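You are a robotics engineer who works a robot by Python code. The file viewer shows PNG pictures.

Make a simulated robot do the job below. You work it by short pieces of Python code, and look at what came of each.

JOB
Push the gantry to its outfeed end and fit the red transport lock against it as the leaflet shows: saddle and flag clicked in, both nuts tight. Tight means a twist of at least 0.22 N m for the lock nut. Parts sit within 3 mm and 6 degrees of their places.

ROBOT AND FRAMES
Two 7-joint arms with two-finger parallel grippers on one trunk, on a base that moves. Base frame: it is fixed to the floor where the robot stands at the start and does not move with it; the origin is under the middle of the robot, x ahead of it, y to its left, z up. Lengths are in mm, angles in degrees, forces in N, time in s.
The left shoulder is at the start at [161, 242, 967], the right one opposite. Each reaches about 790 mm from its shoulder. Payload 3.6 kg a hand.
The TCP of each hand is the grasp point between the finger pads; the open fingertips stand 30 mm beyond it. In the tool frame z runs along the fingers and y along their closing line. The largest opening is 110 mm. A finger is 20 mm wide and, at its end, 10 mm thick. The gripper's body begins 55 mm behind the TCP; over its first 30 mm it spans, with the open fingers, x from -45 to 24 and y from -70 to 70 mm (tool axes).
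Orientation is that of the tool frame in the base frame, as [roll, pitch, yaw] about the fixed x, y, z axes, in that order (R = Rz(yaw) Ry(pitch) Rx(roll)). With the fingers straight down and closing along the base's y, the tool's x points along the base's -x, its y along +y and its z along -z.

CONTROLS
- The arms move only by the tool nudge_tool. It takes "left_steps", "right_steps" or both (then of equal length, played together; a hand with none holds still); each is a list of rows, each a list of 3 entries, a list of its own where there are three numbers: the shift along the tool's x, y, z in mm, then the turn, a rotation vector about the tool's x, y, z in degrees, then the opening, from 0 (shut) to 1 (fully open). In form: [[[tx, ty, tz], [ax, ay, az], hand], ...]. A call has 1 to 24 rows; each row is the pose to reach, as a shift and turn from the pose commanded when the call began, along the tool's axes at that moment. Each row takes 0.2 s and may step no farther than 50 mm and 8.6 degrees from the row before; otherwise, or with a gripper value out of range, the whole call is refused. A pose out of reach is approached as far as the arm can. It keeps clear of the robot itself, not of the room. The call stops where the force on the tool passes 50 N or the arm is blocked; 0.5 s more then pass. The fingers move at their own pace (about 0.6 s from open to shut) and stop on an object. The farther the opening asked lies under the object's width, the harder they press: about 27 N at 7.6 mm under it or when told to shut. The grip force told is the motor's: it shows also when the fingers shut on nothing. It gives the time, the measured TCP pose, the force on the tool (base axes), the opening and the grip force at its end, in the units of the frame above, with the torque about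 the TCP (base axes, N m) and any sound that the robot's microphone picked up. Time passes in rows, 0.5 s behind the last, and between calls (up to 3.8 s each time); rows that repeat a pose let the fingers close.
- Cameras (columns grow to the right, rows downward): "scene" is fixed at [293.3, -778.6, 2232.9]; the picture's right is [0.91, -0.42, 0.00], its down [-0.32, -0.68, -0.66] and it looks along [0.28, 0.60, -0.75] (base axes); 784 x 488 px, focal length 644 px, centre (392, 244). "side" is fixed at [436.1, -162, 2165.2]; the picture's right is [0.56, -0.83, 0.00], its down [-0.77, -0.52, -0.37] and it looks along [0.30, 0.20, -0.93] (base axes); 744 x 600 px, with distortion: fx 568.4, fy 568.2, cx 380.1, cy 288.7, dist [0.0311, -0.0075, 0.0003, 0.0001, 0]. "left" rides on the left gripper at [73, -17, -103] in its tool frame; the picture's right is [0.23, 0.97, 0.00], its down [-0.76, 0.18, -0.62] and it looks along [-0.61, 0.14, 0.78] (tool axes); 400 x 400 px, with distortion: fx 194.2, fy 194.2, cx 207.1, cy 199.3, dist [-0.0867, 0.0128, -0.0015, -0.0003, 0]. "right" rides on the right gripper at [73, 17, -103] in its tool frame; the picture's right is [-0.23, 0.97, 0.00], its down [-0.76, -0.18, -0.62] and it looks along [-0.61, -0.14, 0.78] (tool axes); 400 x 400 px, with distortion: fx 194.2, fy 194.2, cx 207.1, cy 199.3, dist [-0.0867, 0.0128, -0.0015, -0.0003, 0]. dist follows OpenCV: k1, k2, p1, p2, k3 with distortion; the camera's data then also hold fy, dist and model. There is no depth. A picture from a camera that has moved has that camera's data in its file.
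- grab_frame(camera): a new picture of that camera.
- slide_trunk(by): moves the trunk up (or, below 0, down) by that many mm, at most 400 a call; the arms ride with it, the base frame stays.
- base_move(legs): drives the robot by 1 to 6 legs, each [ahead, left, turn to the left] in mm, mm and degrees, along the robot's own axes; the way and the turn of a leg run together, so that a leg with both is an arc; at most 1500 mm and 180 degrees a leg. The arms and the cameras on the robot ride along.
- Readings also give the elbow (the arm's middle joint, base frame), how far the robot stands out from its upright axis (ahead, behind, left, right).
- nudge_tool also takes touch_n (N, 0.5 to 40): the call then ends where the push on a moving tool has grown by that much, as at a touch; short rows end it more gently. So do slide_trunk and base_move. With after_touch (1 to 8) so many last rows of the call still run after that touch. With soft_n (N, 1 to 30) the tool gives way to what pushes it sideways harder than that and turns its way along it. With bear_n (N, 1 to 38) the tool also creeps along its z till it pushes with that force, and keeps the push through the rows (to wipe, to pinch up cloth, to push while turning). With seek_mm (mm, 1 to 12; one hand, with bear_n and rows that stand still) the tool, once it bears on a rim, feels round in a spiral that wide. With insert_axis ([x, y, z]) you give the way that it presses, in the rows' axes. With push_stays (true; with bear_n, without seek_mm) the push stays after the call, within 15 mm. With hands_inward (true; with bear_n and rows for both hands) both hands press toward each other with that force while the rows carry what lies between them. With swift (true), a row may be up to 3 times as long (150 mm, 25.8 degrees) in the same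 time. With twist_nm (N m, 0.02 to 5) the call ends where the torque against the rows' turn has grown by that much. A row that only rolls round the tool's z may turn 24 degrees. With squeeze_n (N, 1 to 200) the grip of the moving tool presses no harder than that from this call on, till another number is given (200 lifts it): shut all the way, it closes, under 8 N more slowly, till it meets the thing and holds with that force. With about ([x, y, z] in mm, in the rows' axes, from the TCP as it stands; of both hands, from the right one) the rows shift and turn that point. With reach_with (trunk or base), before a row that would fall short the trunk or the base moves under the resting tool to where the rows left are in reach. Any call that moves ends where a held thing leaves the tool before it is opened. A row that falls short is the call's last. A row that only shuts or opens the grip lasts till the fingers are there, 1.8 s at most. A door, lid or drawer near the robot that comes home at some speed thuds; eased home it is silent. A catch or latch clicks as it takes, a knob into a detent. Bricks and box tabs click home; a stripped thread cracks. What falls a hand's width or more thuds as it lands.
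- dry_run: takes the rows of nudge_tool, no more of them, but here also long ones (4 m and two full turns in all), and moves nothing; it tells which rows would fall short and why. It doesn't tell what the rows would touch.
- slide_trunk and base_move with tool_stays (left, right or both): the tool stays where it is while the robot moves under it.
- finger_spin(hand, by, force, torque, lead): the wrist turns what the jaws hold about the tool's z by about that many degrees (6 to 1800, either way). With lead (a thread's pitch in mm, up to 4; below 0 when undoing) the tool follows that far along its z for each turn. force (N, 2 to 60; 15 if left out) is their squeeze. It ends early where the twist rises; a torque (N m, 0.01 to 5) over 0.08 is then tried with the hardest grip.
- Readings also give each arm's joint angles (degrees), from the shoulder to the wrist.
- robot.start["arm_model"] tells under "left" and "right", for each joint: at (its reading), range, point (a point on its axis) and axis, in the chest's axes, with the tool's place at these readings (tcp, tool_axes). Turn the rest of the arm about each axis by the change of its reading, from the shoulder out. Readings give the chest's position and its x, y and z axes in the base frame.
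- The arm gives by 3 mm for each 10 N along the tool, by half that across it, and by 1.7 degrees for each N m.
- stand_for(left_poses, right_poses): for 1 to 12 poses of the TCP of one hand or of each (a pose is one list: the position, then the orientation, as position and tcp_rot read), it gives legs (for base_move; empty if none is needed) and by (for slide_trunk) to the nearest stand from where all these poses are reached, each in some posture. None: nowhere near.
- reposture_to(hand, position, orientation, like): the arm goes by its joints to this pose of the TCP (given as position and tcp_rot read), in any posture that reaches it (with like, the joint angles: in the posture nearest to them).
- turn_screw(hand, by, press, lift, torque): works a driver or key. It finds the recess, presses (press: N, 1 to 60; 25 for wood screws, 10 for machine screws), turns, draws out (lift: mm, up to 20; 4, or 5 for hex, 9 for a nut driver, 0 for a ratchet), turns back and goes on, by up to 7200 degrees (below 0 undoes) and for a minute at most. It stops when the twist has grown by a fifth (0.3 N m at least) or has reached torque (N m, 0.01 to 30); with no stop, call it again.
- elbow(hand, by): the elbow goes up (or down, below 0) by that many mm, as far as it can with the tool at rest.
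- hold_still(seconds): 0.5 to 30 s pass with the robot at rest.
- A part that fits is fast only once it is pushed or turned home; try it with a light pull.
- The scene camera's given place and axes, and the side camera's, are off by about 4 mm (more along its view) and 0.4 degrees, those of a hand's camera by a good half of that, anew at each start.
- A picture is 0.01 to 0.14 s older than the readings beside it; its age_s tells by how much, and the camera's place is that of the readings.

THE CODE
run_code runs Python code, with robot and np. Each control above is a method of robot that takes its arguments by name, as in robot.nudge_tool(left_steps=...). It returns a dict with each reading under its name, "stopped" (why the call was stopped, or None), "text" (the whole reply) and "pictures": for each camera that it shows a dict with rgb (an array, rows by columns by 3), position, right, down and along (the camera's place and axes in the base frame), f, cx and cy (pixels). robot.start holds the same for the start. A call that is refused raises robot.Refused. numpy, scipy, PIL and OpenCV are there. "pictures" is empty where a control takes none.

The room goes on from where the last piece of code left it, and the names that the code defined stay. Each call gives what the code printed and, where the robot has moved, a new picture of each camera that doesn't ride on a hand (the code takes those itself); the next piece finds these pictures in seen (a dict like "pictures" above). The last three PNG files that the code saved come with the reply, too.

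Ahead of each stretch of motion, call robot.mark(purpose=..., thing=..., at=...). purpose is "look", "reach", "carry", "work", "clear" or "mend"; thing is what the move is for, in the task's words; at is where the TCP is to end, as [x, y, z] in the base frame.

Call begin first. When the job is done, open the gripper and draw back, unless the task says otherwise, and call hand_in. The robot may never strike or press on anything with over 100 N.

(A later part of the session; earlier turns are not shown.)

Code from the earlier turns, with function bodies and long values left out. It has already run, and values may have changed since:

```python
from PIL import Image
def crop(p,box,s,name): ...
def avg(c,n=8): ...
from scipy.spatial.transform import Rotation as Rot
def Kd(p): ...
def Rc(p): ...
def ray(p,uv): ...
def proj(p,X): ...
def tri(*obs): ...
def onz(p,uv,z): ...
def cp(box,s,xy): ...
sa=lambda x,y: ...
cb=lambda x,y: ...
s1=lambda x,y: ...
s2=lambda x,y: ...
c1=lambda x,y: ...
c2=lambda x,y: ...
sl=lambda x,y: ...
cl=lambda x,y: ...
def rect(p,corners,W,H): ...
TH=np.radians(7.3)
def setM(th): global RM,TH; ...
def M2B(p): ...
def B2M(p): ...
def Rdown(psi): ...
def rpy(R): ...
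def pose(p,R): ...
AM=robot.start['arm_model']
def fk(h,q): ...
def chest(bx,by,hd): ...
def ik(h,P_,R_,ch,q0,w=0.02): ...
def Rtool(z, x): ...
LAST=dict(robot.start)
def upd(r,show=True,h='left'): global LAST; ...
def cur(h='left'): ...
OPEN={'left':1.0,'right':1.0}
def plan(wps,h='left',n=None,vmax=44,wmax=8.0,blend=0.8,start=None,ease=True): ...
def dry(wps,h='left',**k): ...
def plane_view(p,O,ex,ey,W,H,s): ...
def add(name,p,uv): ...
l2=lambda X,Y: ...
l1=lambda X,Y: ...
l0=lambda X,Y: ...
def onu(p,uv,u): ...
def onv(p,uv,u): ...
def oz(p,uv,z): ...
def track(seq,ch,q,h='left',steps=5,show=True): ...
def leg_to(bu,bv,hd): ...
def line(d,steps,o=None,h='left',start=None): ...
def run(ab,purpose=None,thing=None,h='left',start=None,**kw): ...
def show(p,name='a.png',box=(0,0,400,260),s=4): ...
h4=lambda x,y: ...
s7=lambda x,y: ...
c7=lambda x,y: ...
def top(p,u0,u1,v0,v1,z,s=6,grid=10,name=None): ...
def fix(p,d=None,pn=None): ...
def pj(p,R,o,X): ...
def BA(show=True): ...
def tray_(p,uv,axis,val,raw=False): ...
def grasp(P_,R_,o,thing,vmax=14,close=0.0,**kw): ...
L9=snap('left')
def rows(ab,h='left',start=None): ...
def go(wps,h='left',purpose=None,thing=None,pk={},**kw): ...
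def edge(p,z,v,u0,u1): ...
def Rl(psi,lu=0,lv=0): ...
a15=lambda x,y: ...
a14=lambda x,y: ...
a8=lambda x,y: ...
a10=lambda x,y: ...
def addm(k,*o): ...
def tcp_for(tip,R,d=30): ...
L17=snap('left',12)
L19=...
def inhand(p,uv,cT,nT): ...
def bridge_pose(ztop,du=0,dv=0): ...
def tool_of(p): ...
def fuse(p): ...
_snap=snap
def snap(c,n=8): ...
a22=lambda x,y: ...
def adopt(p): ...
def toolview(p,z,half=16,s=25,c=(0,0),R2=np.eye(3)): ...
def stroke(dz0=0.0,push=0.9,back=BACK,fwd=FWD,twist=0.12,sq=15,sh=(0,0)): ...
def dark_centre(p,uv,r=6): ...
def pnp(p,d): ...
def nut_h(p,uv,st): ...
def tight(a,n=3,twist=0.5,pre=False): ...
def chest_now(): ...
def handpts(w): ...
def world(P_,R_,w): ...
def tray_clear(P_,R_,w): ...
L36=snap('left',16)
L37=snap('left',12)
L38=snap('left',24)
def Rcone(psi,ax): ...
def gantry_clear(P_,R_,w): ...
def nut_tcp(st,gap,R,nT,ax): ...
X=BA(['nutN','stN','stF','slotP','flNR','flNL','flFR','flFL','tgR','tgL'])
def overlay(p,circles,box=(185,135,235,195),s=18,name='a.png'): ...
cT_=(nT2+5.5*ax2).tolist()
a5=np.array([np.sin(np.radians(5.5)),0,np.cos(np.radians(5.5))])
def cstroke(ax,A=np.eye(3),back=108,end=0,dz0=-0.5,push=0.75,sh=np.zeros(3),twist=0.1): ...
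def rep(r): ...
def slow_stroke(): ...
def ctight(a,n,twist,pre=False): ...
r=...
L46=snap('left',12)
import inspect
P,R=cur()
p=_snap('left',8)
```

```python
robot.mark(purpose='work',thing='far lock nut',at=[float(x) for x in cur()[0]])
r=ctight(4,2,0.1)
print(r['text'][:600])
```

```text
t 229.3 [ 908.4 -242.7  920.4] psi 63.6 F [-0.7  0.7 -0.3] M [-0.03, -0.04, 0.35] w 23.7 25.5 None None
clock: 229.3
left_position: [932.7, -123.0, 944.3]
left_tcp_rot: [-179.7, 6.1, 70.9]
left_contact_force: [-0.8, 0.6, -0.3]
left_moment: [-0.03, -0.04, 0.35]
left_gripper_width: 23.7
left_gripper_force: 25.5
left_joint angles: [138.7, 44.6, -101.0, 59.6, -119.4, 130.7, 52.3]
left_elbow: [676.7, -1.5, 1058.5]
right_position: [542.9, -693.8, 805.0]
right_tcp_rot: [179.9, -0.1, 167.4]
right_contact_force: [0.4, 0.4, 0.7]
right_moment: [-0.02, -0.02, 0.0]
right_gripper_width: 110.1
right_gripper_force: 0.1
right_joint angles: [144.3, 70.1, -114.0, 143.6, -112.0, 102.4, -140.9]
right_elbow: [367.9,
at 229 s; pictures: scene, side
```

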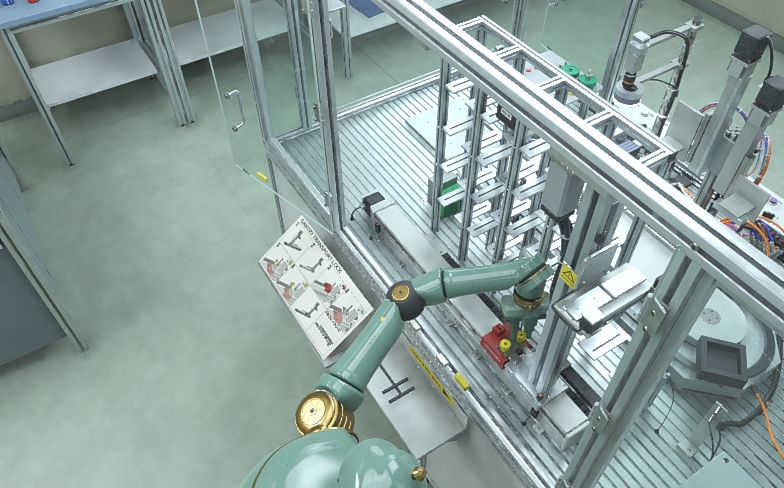

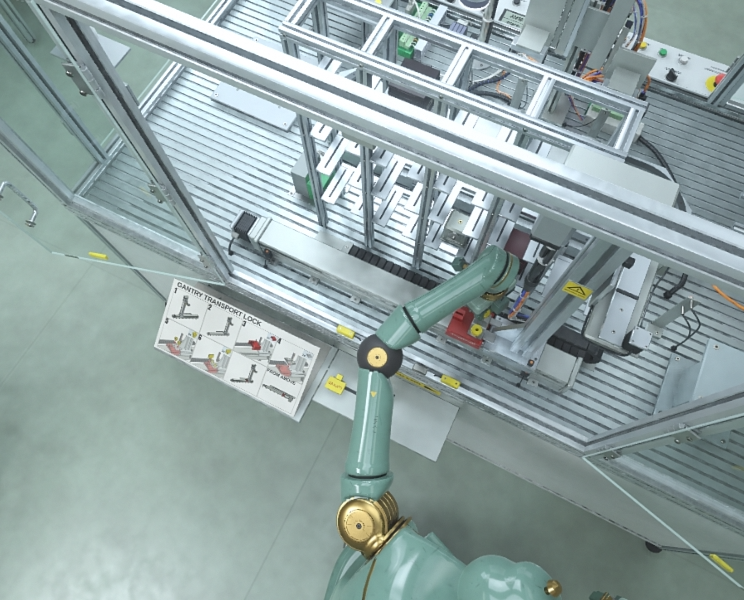

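```python
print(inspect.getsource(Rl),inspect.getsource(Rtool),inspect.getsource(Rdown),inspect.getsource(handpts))
print(AM['left']['range'])
def Rpick(al): a=np.radians(al); return Rtool((np.sin(a),0,-np.cos(a)),(-np.cos(a),0,-np.sin(a)))
def Rplace(al): a=np.radians(90-al); return Rtool((np.sin(a),0,-np.cos(a)),(np.cos(a),0,np.sin(a)))
def roll(R,d): return R@Rot.from_euler('z',d,degrees=True).as_matrix()
q0=np.array(LAST['left_joint angles'],float)
def trial(al,du,dv,dh=0):
    b=M2B((161+du,-374+dv,0)); ch=chest(b[0],b[1],-12.5+dh)
    Rp=Rpick(al);Rq=Rplace(al)
    Pp=tcp_for((634,18,714),Rp,24);Pq=tcp_for((883.7,-192.9,927),Rq,24)
    seq=[('mid',np.array((640,-60,930)),roll(Rpick(20),-150)),('mid2',Pp+[-30,-10,110],roll(Rp,-60)),('pre',Pp+[-30,0,45],Rp),('pick',Pp,Rp),('lift',Pp+[-10,-10,100],roll(Rp,-10)),
         ('m',np.array((640,-80,920)),roll(Rpick(45),-90)),('hov',Pq+[0,0,35],Rq),('place',Pq,Rq)]
    print('al',al,du,dv,dh); track(seq,ch,q0.copy())
print(B2M(roll(Rpick(45),-90)[:,0]))
for a in [(45,-150,60),(45,-200,100),(50,-200,60)]: trial(*a)
```

```text
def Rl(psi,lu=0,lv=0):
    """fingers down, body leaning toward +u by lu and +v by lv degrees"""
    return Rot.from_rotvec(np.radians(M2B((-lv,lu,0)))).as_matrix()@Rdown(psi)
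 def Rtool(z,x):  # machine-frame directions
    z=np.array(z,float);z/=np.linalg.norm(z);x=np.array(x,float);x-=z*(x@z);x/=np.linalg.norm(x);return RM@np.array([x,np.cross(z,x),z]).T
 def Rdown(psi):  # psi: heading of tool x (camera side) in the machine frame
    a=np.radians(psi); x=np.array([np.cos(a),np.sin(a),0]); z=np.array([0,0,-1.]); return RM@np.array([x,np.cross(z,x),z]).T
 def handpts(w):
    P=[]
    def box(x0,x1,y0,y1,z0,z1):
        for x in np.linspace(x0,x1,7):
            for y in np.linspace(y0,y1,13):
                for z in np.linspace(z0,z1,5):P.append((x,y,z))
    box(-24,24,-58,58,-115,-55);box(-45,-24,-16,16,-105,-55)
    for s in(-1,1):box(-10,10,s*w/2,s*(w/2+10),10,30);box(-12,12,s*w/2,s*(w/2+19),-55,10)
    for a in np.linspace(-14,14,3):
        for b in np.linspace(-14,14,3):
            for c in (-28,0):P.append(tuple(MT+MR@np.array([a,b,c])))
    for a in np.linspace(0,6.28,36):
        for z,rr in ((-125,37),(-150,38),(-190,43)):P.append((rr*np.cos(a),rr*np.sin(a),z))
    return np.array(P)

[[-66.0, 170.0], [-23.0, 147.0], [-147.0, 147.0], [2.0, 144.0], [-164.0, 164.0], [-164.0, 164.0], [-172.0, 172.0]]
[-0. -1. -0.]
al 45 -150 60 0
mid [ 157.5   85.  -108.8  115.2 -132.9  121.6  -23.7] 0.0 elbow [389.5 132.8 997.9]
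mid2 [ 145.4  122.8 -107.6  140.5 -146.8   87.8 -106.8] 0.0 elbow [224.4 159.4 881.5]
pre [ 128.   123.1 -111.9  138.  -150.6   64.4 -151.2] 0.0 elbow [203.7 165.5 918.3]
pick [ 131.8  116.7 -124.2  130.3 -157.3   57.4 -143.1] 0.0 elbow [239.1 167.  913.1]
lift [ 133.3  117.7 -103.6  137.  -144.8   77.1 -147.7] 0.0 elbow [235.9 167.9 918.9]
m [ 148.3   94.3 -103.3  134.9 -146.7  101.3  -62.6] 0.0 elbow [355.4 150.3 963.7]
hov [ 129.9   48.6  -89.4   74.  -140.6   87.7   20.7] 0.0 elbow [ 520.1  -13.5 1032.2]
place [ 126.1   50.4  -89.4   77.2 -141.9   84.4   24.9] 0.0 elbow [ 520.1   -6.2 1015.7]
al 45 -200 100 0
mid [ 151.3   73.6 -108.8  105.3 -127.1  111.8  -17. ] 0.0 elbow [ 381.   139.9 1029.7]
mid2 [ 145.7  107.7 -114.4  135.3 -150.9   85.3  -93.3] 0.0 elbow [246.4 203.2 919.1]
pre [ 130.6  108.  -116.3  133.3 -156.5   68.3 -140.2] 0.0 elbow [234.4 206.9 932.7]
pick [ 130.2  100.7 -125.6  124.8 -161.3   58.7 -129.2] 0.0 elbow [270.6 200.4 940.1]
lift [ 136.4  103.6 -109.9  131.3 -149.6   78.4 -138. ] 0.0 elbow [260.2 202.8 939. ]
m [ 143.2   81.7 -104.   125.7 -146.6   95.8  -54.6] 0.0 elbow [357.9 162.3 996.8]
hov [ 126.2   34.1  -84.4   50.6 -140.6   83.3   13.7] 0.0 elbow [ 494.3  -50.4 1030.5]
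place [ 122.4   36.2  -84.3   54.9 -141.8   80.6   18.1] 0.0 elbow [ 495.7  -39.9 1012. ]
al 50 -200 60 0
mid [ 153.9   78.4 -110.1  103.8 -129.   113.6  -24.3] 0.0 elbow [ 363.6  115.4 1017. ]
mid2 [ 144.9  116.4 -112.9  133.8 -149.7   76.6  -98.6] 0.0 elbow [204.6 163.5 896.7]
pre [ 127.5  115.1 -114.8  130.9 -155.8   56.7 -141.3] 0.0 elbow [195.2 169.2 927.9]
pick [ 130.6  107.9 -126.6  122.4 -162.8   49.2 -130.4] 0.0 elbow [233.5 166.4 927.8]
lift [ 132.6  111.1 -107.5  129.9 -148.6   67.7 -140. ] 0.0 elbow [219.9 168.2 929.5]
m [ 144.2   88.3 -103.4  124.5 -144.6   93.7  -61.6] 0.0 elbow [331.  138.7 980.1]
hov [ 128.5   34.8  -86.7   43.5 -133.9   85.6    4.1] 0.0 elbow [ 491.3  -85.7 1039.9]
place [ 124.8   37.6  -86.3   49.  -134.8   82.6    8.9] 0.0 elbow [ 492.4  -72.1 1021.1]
at 229 s; pictures: none, as the robot has not moved
```

```python
P,R=cur();Pm=B2M(P);print(Pm)
OPEN['left']=0.29
wps=[(Pm+[-1,3,24],R,0.31),((860,-200,972),Rl(45,-4,4),0.5),((790,-135,962),Rl(-15,-14,0),0.62)]
ab=[(P,R,0.29),(P,R,0.29)]+plan(wps,vmax=22,blend=0.5)
for p_,R_,o in ab: print(B2M(p_),round(o,2),gantry_clear(B2M(p_),R_,o*110),tray_clear(B2M(p_),R_,o*110))
print(len(ab),robot.dry_run(left_steps=rows(ab,'left'))['text'])
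OPEN['left']=0
```

```text
[ 909.5 -240.5  944.3]
[ 909.5 -240.5  944.3] 0.29 [13.7, 49.4, 26.8, 12.0, 9.1, 2.9] (np.float64(53.3), np.float64(203.0), np.float64(213.3))
[ 909.5 -240.5  944.3] 0.29 [13.7, 49.4, 26.8, 12.0, 9.1, 2.9] (np.float64(53.3), np.float64(203.0), np.float64(213.3))
[ 908.9 -239.3  952.4] 0.3 [14.8, 50.6, 30.1, 12.7, 8.5, 10.6] (np.float64(61.4), np.float64(201.8), np.float64(221.4))
[ 904.7 -234.9  964.8] 0.31 [21.4, 55.0, 37.6, 18.0, 10.0, 22.9] (np.float64(73.9), np.float64(205.2), np.float64(233.9))
[ 891.  -224.   969.5] 0.38 [21.5, 60.8, 46.8, 36.3, 13.8, 26.8] (np.float64(77.8), np.float64(207.8), np.float64(237.8))
[ 874.4 -211.1  970.9] 0.44 [32.6, 69.6, 55.7, 57.4, 17.6, 28.2] (np.float64(78.2), np.float64(198.0), np.float64(238.2))
[ 859.8 -199.5  971.5] 0.5 [52.3, 77.7, 62.9, 69.7, 18.6, 33.1] (np.float64(78.0), np.float64(198.9), np.float64(238.0))
[ 850.1 -190.8  970.6] 0.52 [67.4, 83.1, 68.0, 72.5, 17.4, 31.9] (np.float64(76.8), np.float64(200.6), np.float64(236.8))
[ 841.3 -182.6  969.3] 0.53 [78.4, 89.7, 72.8, 75.3, 16.0, 30.1] (np.float64(75.5), np.float64(194.5), np.float64(235.5))
[ 832.5 -174.4  968.1] 0.55 [87.3, 100.5, 77.9, 79.9, 20.4, 29.3] (np.float64(74.6), np.float64(187.3), np.float64(234.6))
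[ 823.7 -166.2  966.8] 0.56 [98.7, 112.8, 83.4, 86.2, 29.7, 29.4] (np.float64(73.8), np.float64(180.5), np.float64(233.8))
[ 815.  -158.2  965.6] 0.58 [112.3, 120.5, 89.3, 94.3, 33.4, 41.8] (np.float64(73.4), np.float64(174.7), np.float64(233.4))
[ 806.2 -150.1  964.3] 0.59 [128.2, 128.7, 95.7, 104.4, 46.2, 55.1] (np.float64(72.7), np.float64(168.7), np.float64(232.7))
[ 797.4 -141.9  963.1] 0.61 [145.7, 140.0, 102.0, 116.4, 61.9, 67.7] (np.float64(70.1), np.float64(158.6), np.float64(230.1))
[ 792.1 -137.   962.3] 0.62 [148.6, 148.1, 105.2, 124.5, 71.8, 75.3] (np.float64(68.5), np.float64(158.6), np.float64(228.5))
[ 790. -135.  962.] 0.62 [148.5, 151.6, 106.5, 127.0, 75.9, 78.4] (np.float64(67.8), np.float64(157.6), np.float64(227.8))
16 every row is in reach
at 229 s; pictures: scene, side
```

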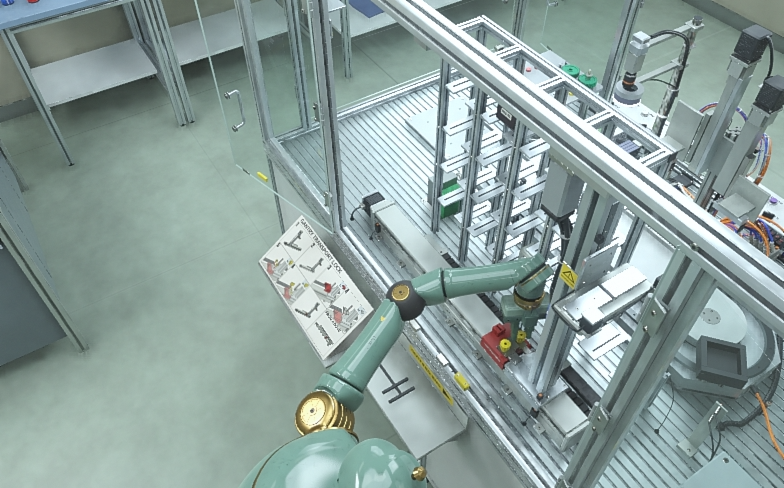

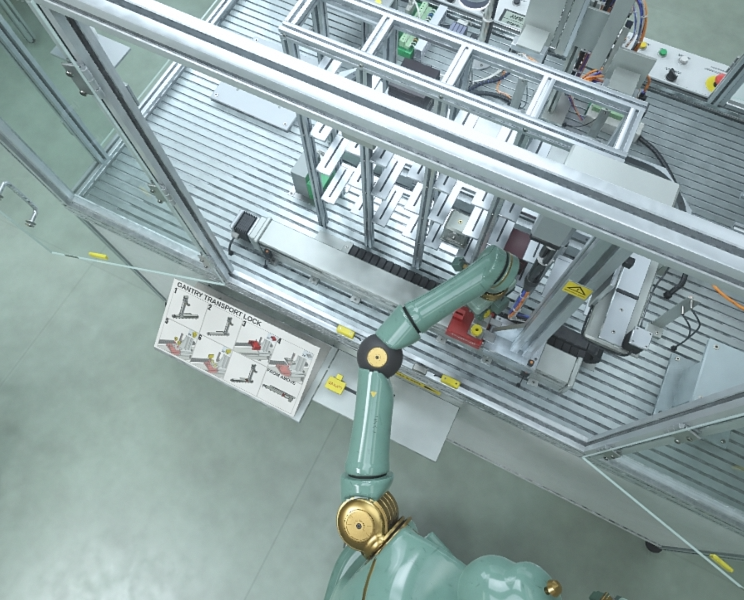

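```python
OPEN['left']=0.3
wps=[(Pm+[0,3,30],R,0.32),((860,-200,975),Rl(45,-4,4),0.5),((790,-135,962),Rl(-15,-14,0),0.62)]
ab=[(P,R,0.3),(P,R,0.3)]+plan(wps,vmax=22,blend=0.4)
print([B2M(a[0]) for a in ab[:6]])
assert 'every row' in robot.dry_run(left_steps=rows(ab,'left'))['text']
r=run(ab,'clear','far lock nut')
p=snap('left',8);show(p,'hand.png')
```

```text
[array([ 909.5, -240.5,  944.3]), array([ 909.5, -240.5,  944.3]), array([ 909.5, -239.6,  952.9]), array([ 908. , -237. ,  968.5]), array([ 895.6, -227. ,  974.4]), array([ 878.3, -213.9,  974.7])]
stopped: None | t 233.2 | M pos [ 789.7 -134.6  963.2] | z [0.242, 0.0, -0.97] x [0.936, -0.265, 0.233]
  F(M) [-0.8 -0.4  0.8] Mom [0.0, 0.0, -0.02] w 67.5 gf 0.1 q [153.9, 77.9, -99.2, 108.2, -134.4, 135.7, -16.8] elb [ 570.3   57.9 1015.2]
  extra {"left joints allow a turn about the tool's z of": [160.0, -210.0]}
at 233 s; pictures: scene, side, hand.png
```

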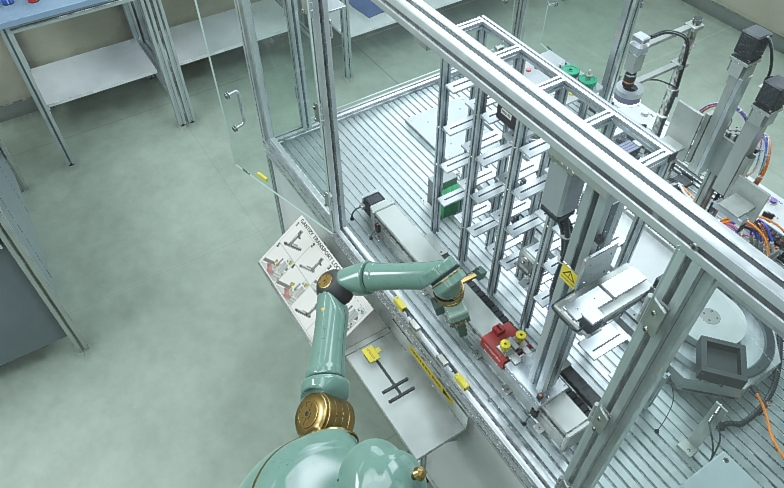

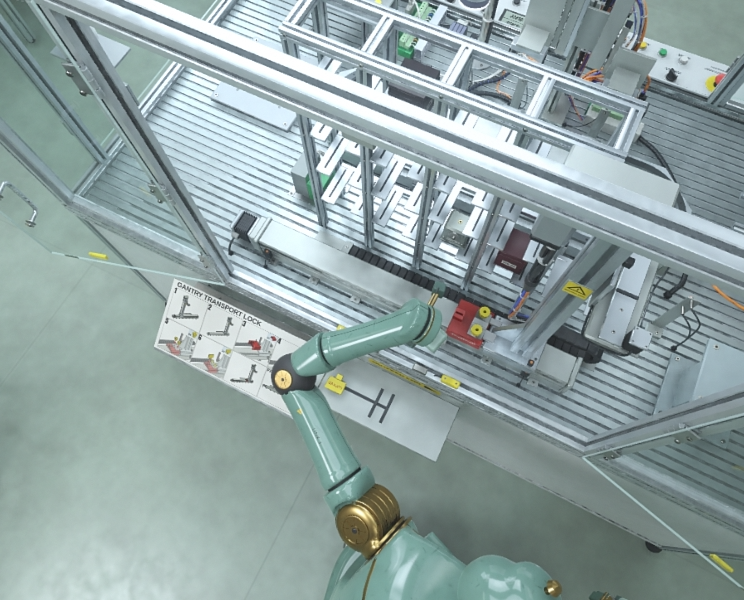

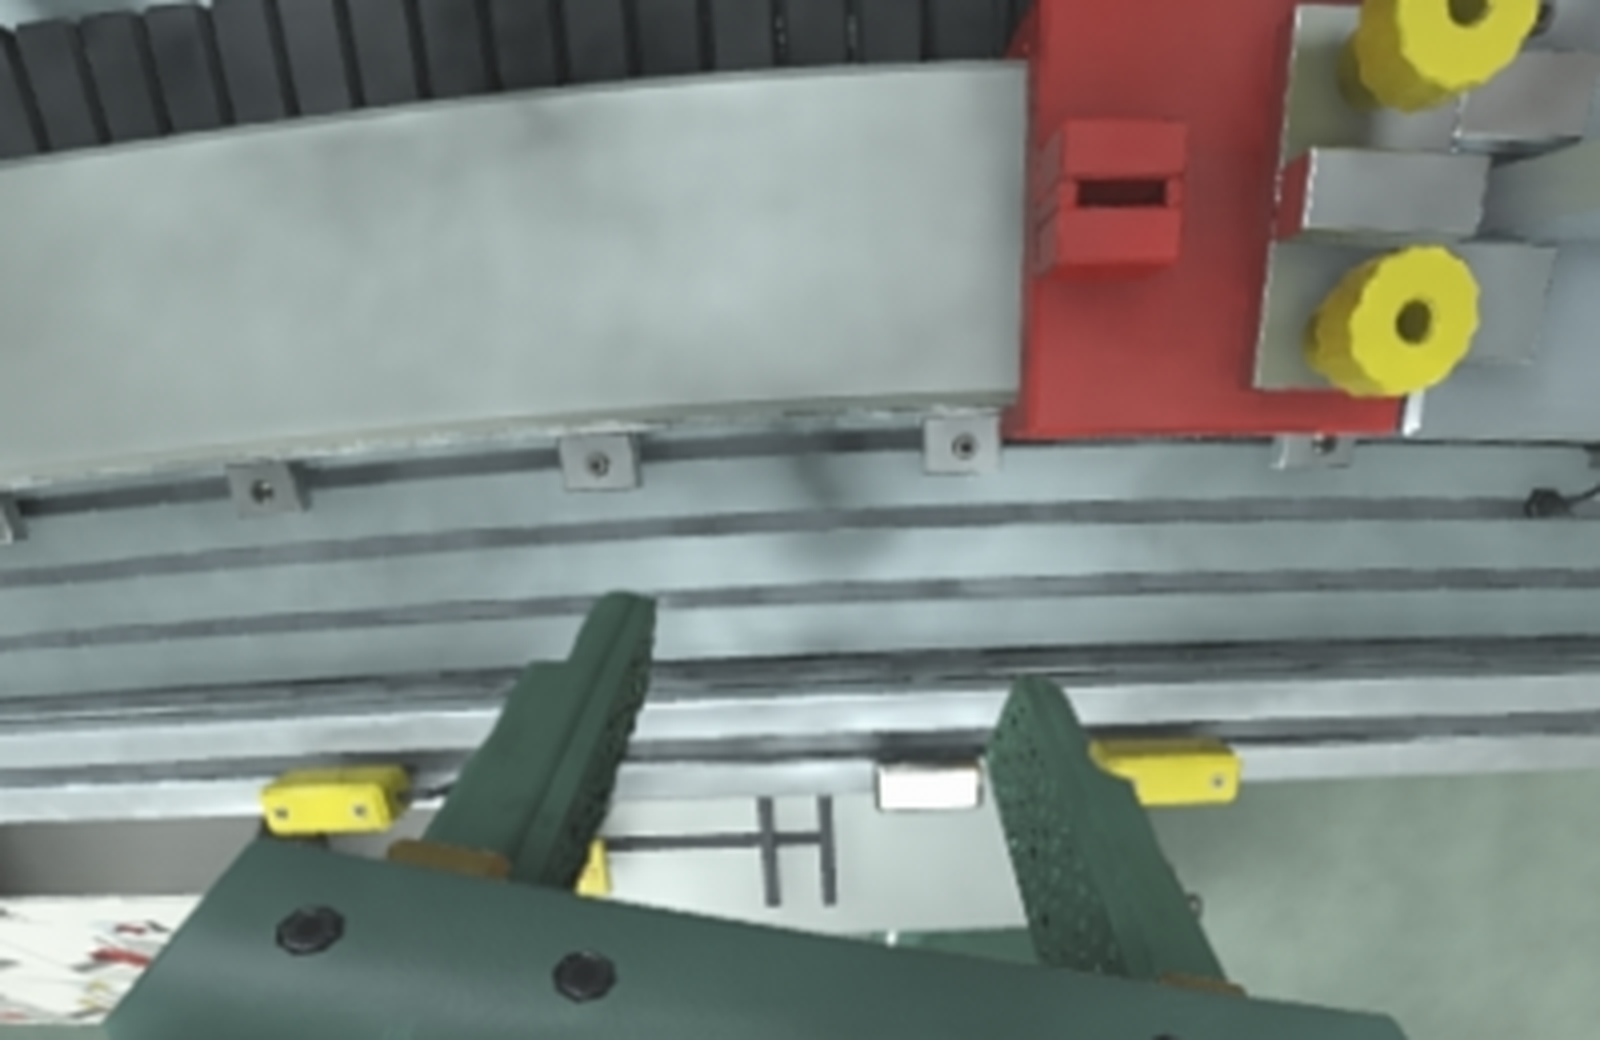

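```python
pS1=p
names=[k for k,v in list(globals().items()) if isinstance(v,dict) and 'rgb' in v]
for k in names:
    v=globals()[k]
    print(k,v['rgb'].shape,B2M(v['position']),np.round(B2M(v['along']),2).tolist())
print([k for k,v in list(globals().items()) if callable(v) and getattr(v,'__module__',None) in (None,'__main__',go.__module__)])
print({k:B2M(v).round(1).tolist() for k,v in X.items()})
```

```text
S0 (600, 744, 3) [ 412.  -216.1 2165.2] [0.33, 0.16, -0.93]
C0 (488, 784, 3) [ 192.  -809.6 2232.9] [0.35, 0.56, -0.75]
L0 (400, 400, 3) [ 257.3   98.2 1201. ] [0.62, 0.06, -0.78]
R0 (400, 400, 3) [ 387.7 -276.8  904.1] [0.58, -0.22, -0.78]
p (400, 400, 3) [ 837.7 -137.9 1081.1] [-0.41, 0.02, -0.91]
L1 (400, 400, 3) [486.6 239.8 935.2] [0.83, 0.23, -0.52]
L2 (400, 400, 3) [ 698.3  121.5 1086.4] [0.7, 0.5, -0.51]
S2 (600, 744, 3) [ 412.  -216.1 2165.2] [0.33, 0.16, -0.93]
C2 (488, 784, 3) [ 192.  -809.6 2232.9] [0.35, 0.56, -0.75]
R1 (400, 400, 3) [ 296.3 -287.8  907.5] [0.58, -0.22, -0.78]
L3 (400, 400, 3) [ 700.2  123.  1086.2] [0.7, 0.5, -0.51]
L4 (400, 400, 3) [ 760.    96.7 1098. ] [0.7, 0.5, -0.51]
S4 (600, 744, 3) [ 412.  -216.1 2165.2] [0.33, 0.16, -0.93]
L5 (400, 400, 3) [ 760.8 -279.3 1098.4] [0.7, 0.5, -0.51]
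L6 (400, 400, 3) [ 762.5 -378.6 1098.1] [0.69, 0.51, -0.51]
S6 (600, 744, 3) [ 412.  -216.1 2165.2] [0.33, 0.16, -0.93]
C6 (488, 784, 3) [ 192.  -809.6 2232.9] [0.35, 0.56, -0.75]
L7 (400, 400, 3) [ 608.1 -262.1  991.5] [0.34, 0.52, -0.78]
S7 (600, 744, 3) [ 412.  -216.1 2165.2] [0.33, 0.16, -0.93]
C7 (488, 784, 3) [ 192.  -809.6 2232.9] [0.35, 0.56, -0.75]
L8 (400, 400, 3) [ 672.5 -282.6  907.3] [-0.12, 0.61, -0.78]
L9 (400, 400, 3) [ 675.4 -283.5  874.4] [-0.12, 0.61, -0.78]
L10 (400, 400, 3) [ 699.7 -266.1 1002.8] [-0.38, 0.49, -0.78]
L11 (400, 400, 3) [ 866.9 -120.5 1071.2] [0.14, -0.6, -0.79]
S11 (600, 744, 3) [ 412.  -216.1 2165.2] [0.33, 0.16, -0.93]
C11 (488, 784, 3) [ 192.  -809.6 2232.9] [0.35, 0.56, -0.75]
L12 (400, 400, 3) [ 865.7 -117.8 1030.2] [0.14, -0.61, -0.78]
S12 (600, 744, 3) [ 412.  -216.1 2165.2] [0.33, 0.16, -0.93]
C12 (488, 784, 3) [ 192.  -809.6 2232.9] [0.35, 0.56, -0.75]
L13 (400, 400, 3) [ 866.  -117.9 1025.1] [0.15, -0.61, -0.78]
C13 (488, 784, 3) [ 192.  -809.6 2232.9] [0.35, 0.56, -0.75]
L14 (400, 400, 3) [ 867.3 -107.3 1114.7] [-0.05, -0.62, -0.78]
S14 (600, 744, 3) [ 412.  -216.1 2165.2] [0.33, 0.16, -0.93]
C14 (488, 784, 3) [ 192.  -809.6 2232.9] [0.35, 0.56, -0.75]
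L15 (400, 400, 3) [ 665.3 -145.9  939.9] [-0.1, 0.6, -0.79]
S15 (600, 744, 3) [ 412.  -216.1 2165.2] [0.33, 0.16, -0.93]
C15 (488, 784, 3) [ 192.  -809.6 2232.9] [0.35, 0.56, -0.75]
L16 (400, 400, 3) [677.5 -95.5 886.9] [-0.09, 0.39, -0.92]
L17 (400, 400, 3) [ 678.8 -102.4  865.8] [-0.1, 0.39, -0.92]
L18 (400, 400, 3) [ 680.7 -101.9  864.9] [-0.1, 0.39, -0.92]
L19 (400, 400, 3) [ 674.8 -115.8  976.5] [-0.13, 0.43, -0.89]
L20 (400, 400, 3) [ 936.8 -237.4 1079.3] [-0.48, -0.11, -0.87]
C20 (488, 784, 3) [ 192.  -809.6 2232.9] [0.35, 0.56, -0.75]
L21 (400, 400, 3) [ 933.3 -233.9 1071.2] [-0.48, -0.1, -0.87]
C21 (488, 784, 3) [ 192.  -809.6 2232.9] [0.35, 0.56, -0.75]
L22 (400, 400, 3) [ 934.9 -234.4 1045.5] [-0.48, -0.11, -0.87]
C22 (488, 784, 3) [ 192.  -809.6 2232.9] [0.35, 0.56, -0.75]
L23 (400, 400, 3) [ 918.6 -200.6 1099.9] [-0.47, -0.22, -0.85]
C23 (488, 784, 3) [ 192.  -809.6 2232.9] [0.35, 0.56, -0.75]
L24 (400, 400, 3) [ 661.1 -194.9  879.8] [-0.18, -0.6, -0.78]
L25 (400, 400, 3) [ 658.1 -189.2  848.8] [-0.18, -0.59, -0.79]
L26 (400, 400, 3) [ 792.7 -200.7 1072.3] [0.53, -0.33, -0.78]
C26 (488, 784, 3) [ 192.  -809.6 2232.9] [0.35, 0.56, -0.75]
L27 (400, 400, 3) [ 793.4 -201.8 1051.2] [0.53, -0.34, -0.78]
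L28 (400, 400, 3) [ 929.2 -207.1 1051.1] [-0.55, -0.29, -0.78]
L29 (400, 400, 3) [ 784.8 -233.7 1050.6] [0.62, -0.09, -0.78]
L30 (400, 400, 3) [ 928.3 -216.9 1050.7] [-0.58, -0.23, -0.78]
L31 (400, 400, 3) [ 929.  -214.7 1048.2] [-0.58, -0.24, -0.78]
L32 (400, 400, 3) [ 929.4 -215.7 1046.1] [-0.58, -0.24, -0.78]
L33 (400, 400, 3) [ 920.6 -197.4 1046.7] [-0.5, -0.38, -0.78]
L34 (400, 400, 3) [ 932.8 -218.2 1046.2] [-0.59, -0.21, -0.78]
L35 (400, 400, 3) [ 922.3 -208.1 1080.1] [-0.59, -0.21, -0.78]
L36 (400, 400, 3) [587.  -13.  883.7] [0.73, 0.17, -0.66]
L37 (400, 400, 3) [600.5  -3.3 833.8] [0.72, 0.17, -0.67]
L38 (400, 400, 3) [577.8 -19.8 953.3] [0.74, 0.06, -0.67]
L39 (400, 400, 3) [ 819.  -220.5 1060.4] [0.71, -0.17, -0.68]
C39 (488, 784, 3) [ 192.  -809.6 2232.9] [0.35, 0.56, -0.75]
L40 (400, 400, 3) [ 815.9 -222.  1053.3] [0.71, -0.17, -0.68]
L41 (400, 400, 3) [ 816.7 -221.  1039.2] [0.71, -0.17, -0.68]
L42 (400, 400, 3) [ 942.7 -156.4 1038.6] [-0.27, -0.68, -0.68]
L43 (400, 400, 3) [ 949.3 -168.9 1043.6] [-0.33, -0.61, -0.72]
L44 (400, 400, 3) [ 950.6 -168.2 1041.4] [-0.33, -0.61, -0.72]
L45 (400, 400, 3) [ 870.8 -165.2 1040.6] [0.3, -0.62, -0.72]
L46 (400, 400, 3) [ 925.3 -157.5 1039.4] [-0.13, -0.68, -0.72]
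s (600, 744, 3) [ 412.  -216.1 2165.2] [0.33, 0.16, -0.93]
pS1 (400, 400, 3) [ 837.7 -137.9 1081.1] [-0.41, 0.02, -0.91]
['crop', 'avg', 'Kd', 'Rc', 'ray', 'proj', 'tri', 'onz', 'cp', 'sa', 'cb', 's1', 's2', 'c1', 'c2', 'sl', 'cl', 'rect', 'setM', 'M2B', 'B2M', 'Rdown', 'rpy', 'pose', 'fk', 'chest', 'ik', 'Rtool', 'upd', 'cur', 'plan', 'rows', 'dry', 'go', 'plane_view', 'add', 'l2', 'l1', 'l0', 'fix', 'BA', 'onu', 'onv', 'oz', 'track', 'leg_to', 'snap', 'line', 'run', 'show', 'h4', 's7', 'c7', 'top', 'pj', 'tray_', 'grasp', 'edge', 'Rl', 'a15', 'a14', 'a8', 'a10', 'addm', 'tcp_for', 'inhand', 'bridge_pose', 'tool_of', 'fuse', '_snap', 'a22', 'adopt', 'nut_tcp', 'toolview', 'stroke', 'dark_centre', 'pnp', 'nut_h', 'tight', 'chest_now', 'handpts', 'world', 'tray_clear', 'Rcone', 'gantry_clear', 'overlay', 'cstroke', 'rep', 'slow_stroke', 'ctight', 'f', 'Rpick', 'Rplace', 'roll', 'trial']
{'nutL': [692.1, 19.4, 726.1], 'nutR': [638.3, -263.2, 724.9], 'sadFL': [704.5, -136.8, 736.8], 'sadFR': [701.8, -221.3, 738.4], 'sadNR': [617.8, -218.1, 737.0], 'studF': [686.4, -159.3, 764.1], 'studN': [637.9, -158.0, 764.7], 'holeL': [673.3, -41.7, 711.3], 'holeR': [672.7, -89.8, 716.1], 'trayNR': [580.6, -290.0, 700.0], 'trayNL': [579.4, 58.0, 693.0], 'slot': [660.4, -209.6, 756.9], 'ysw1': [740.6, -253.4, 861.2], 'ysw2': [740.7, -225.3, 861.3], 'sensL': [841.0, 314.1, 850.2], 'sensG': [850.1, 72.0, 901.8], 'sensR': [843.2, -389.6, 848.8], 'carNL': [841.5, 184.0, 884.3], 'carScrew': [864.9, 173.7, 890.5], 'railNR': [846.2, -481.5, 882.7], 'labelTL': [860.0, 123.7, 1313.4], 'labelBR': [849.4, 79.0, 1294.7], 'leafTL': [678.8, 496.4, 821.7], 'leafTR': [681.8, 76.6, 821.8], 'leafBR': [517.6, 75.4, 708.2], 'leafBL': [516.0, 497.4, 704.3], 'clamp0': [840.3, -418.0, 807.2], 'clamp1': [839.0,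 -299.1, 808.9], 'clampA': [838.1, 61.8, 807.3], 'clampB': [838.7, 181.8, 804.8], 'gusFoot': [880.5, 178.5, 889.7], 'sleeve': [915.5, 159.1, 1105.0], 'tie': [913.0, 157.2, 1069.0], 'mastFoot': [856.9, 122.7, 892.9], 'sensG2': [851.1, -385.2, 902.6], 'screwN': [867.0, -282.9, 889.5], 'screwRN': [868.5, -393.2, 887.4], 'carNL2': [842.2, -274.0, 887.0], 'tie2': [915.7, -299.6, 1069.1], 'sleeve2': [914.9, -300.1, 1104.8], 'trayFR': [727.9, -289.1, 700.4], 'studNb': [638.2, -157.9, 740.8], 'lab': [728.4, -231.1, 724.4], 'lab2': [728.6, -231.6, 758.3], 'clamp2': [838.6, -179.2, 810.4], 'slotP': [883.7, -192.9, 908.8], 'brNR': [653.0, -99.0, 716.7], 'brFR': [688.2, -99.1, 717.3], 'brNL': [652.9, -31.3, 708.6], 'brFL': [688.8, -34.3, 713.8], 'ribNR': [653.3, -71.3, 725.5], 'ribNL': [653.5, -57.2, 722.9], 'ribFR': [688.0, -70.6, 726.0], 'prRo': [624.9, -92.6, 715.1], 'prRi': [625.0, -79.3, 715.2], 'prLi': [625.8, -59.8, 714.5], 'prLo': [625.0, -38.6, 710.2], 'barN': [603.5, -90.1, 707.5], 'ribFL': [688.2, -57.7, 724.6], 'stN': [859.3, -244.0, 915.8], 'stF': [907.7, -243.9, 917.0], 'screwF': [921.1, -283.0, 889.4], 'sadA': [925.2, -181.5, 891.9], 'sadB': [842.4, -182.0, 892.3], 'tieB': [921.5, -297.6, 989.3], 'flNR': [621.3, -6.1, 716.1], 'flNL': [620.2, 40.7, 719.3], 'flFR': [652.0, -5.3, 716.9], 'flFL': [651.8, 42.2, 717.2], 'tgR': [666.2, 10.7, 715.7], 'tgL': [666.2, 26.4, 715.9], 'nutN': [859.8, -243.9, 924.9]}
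at 233 s; pictures: none, as the robot has not moved
```

```python
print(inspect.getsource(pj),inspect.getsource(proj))
def around(p,Pm,hw,s,name=None):
    c=np.array(proj(fix(p),M2B(Pm))).ravel()[:2]; x,y=int(c[0]),int(c[1])
    im=Image.fromarray(p['rgb']).crop((x-hw,y-hw,x+hw,y+hw)).resize((int(2*hw*s),int(2*hw*s)),Image.LANCZOS)
    if name: im.save(name)
    print('origin',x-hw,y-hw,'scale',s); return im
a=around(L37,(636,15,712),70,7);b=around(L17,(636,5,712),45,980/90)
im=Image.new('RGB',(1960,980));im.paste(a,(0,0));im.paste(b,(980,0));im.save('a.png')
a=around(L36,(636,15,712),50,9.8);b=around(L9,(636,15,712),28,980/56)
im=Image.new('RGB',(1960,980));im.paste(a,(0,0));im.paste(b,(980,0));im.save('b.png')
```

```text
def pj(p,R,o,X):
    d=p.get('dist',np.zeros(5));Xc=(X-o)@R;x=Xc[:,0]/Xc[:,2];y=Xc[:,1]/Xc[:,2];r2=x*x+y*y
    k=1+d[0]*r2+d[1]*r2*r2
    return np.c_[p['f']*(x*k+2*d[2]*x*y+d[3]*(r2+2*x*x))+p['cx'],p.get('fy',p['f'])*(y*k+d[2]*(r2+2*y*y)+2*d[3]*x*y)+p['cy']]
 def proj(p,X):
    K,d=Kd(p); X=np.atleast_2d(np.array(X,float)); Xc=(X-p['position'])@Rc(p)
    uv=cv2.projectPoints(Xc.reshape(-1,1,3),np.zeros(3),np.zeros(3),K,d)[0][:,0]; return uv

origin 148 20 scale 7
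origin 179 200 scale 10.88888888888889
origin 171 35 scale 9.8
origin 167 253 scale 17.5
at 233 s; pictures: a.png, b.png
```

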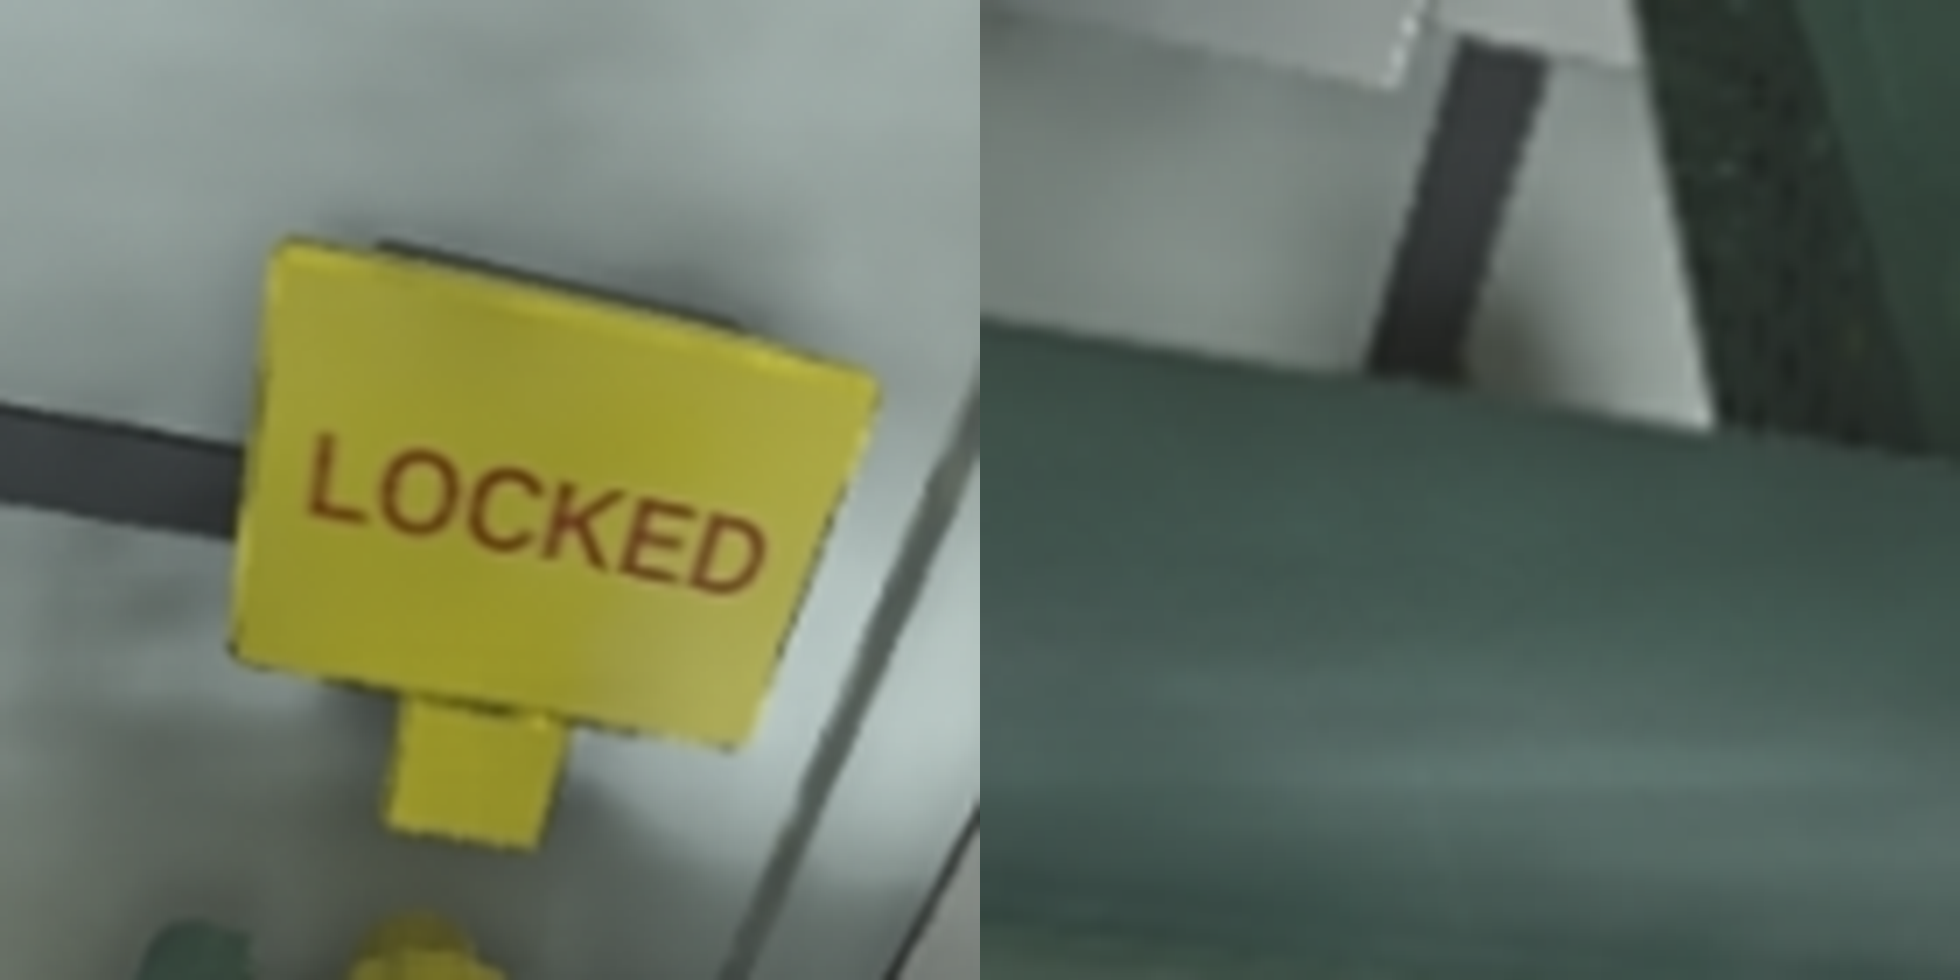

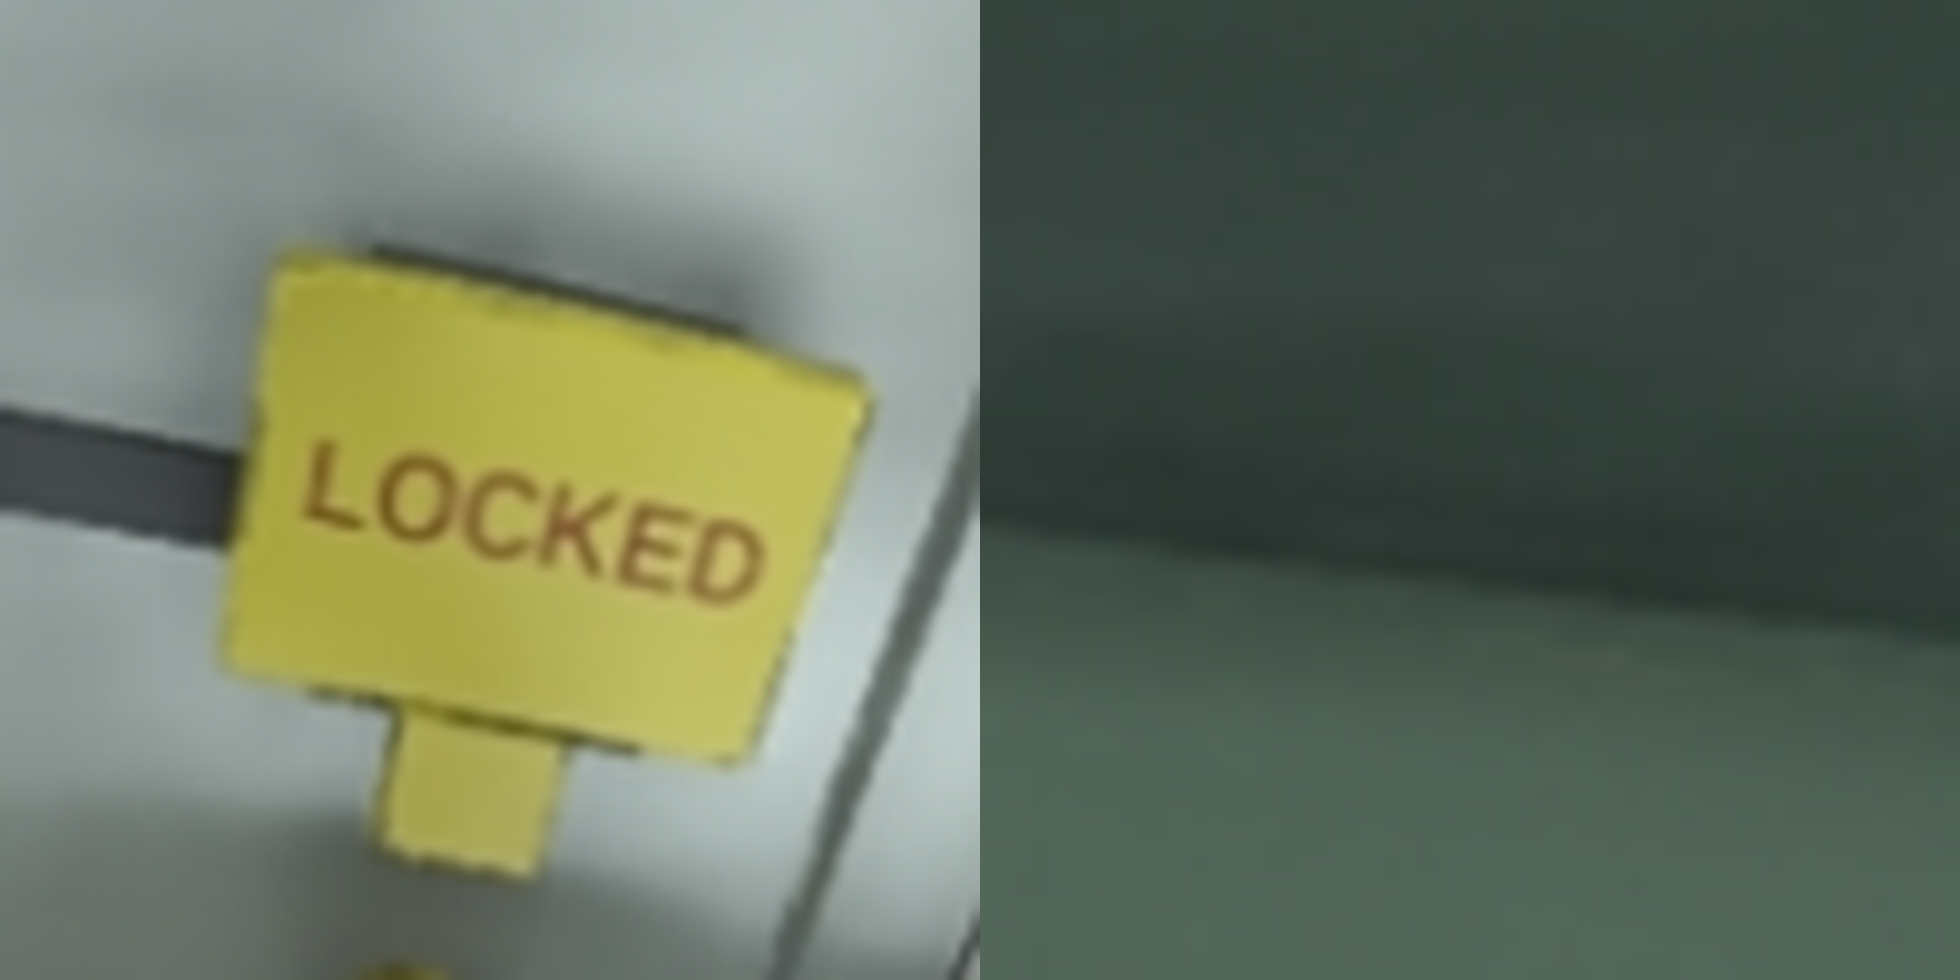

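```python
def prof(p,v,z,u0=615,u1=665,s=8,hw=4):
    im=plane_view(fix(p),M2B((u1,v+hw,z)),M2B((0,-1,0)),M2B((-1,0,0)),2*hw,u1-u0,s).astype(float).mean((1,2))
    u=u1-(np.arange(len(im)))/s; th=(np.percentile(im,70)+im.min())/2; i=np.where(im<th)[0]
    return u[i[-1]],u[i[0]]
for nm,p_,v in [('L36',L36,-18),('L37',L37,-16),('L38',L38,-25),('L17',L17,-22),('L19',L19,-22),('pS1',pS1,-30)]:
    c=B2M(p_['position']);print(nm,c[[0,2]],prof(p_,v,700))
ims=[top(q,590,690,-110,60,703,5) for q in (L36,L38,pS1,L17)]
Image.fromarray(np.vstack([np.hstack(ims[:2]),np.hstack(ims[2:])])).save('a.png')
```

```text
L36 [587.  883.7] (np.float64(639.5), np.float64(647.875))
L37 [600.5 833.8] (np.float64(639.625), np.float64(648.375))
L38 [577.8 953.3] (np.float64(639.375), np.float64(647.5))
L17 [678.8 865.8] (np.float64(615.125), np.float64(647.125))
L19 [674.8 976.5] (np.float64(615.125), np.float64(627.125))
pS1 [ 837.7 1081.1] (np.float64(638.0), np.float64(646.625))
at 233 s; pictures: a.png
```

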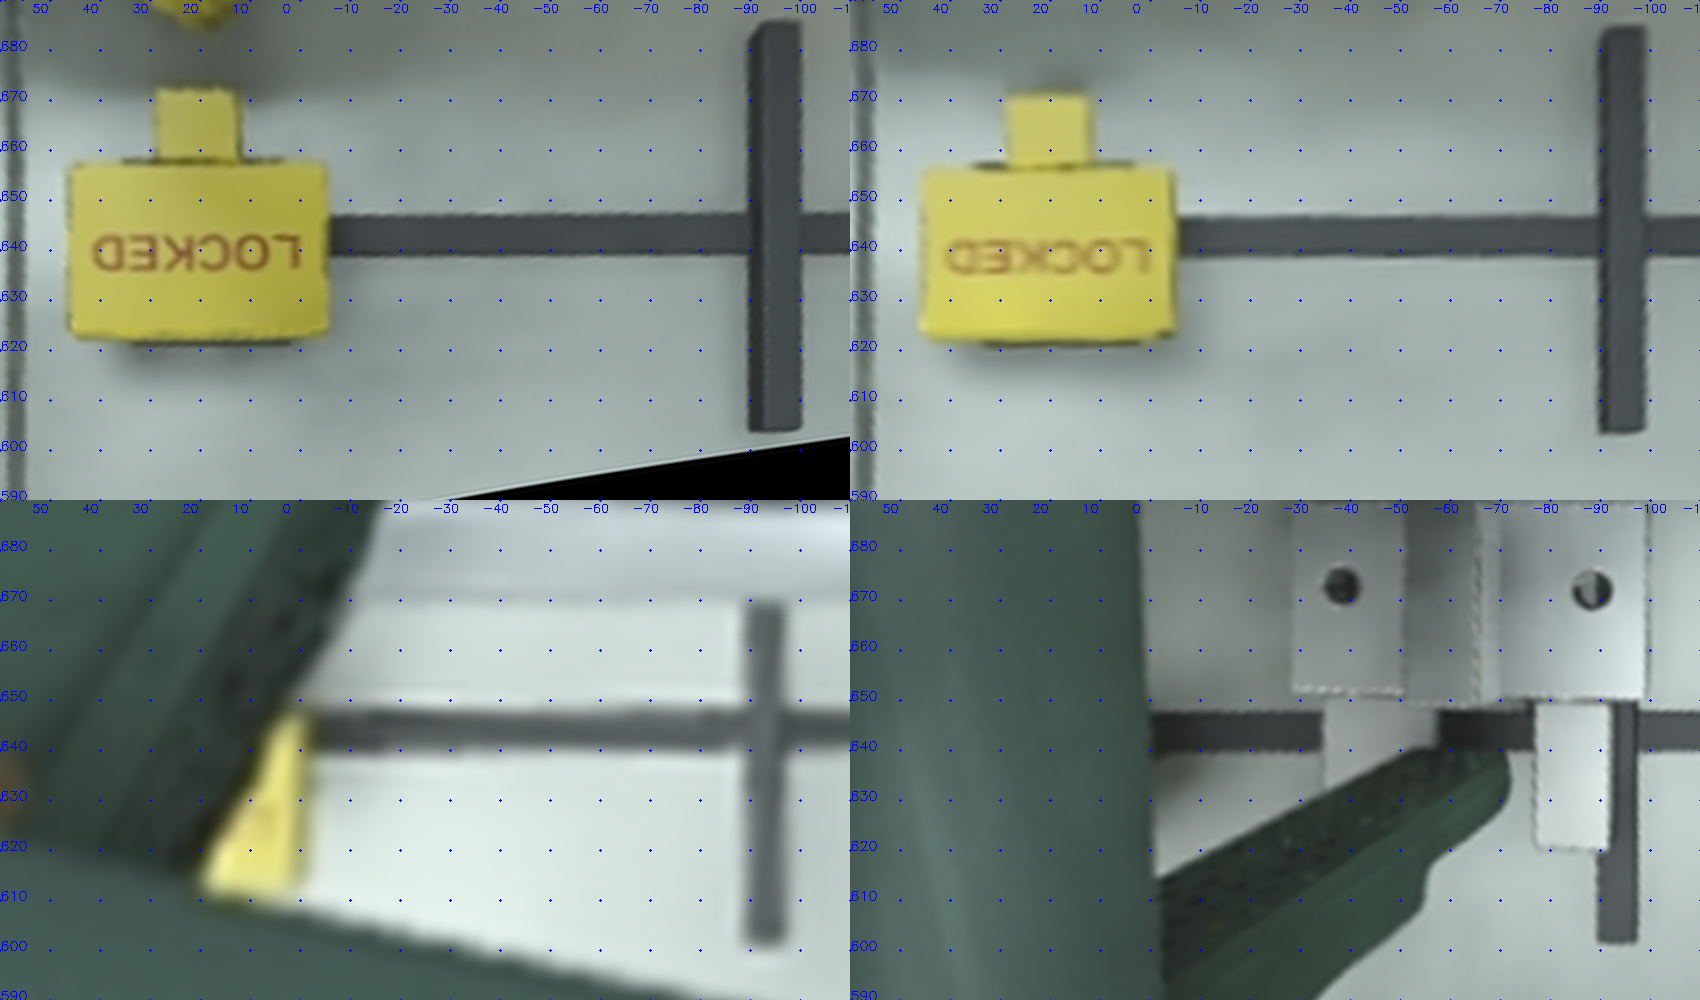

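```python
x,y,h=LAST['robot x, y, heading'];b=B2M((x,y,0));print(b)
leg=leg_to(b[0]-180,b[1]+55,h-np.degrees(TH));leg[2]=0.0;print(leg)
robot.mark(purpose='reach',thing='flag',at=[float(v) for v in cur()[0]+M2B((-180,55,0))])
r=upd(robot.base_move(legs=[leg]));print(LAST['robot x, y, heading'],B2M((*LAST['robot x, y, heading'][:2],0)))
p=snap('left',8);show(p,'hand.png');pF0=p
```

```text
[ 161.2 -374.     0. ]
[-187.9891240252516, -9.224383351670003, 0.0]
stopped: None | t 235.1 | M pos [612.  -81.3 963.2] | z [0.242, 0.0, -0.97] x [0.936, -0.265, 0.233]
  F(M) [ 0.1  0.5 -0.4] Mom [0.0, -0.05, 0.03] w 67.5 gf 0.1 q [153.9, 77.8, -99.3, 108.2, -134.4, 135.7, -16.8] elb [ 392.2  109.  1016.9]
[26.2, -317.9, -12.4] [ -14.4 -318.7    0. ]
at 235 s; pictures: scene, side, hand.png
```

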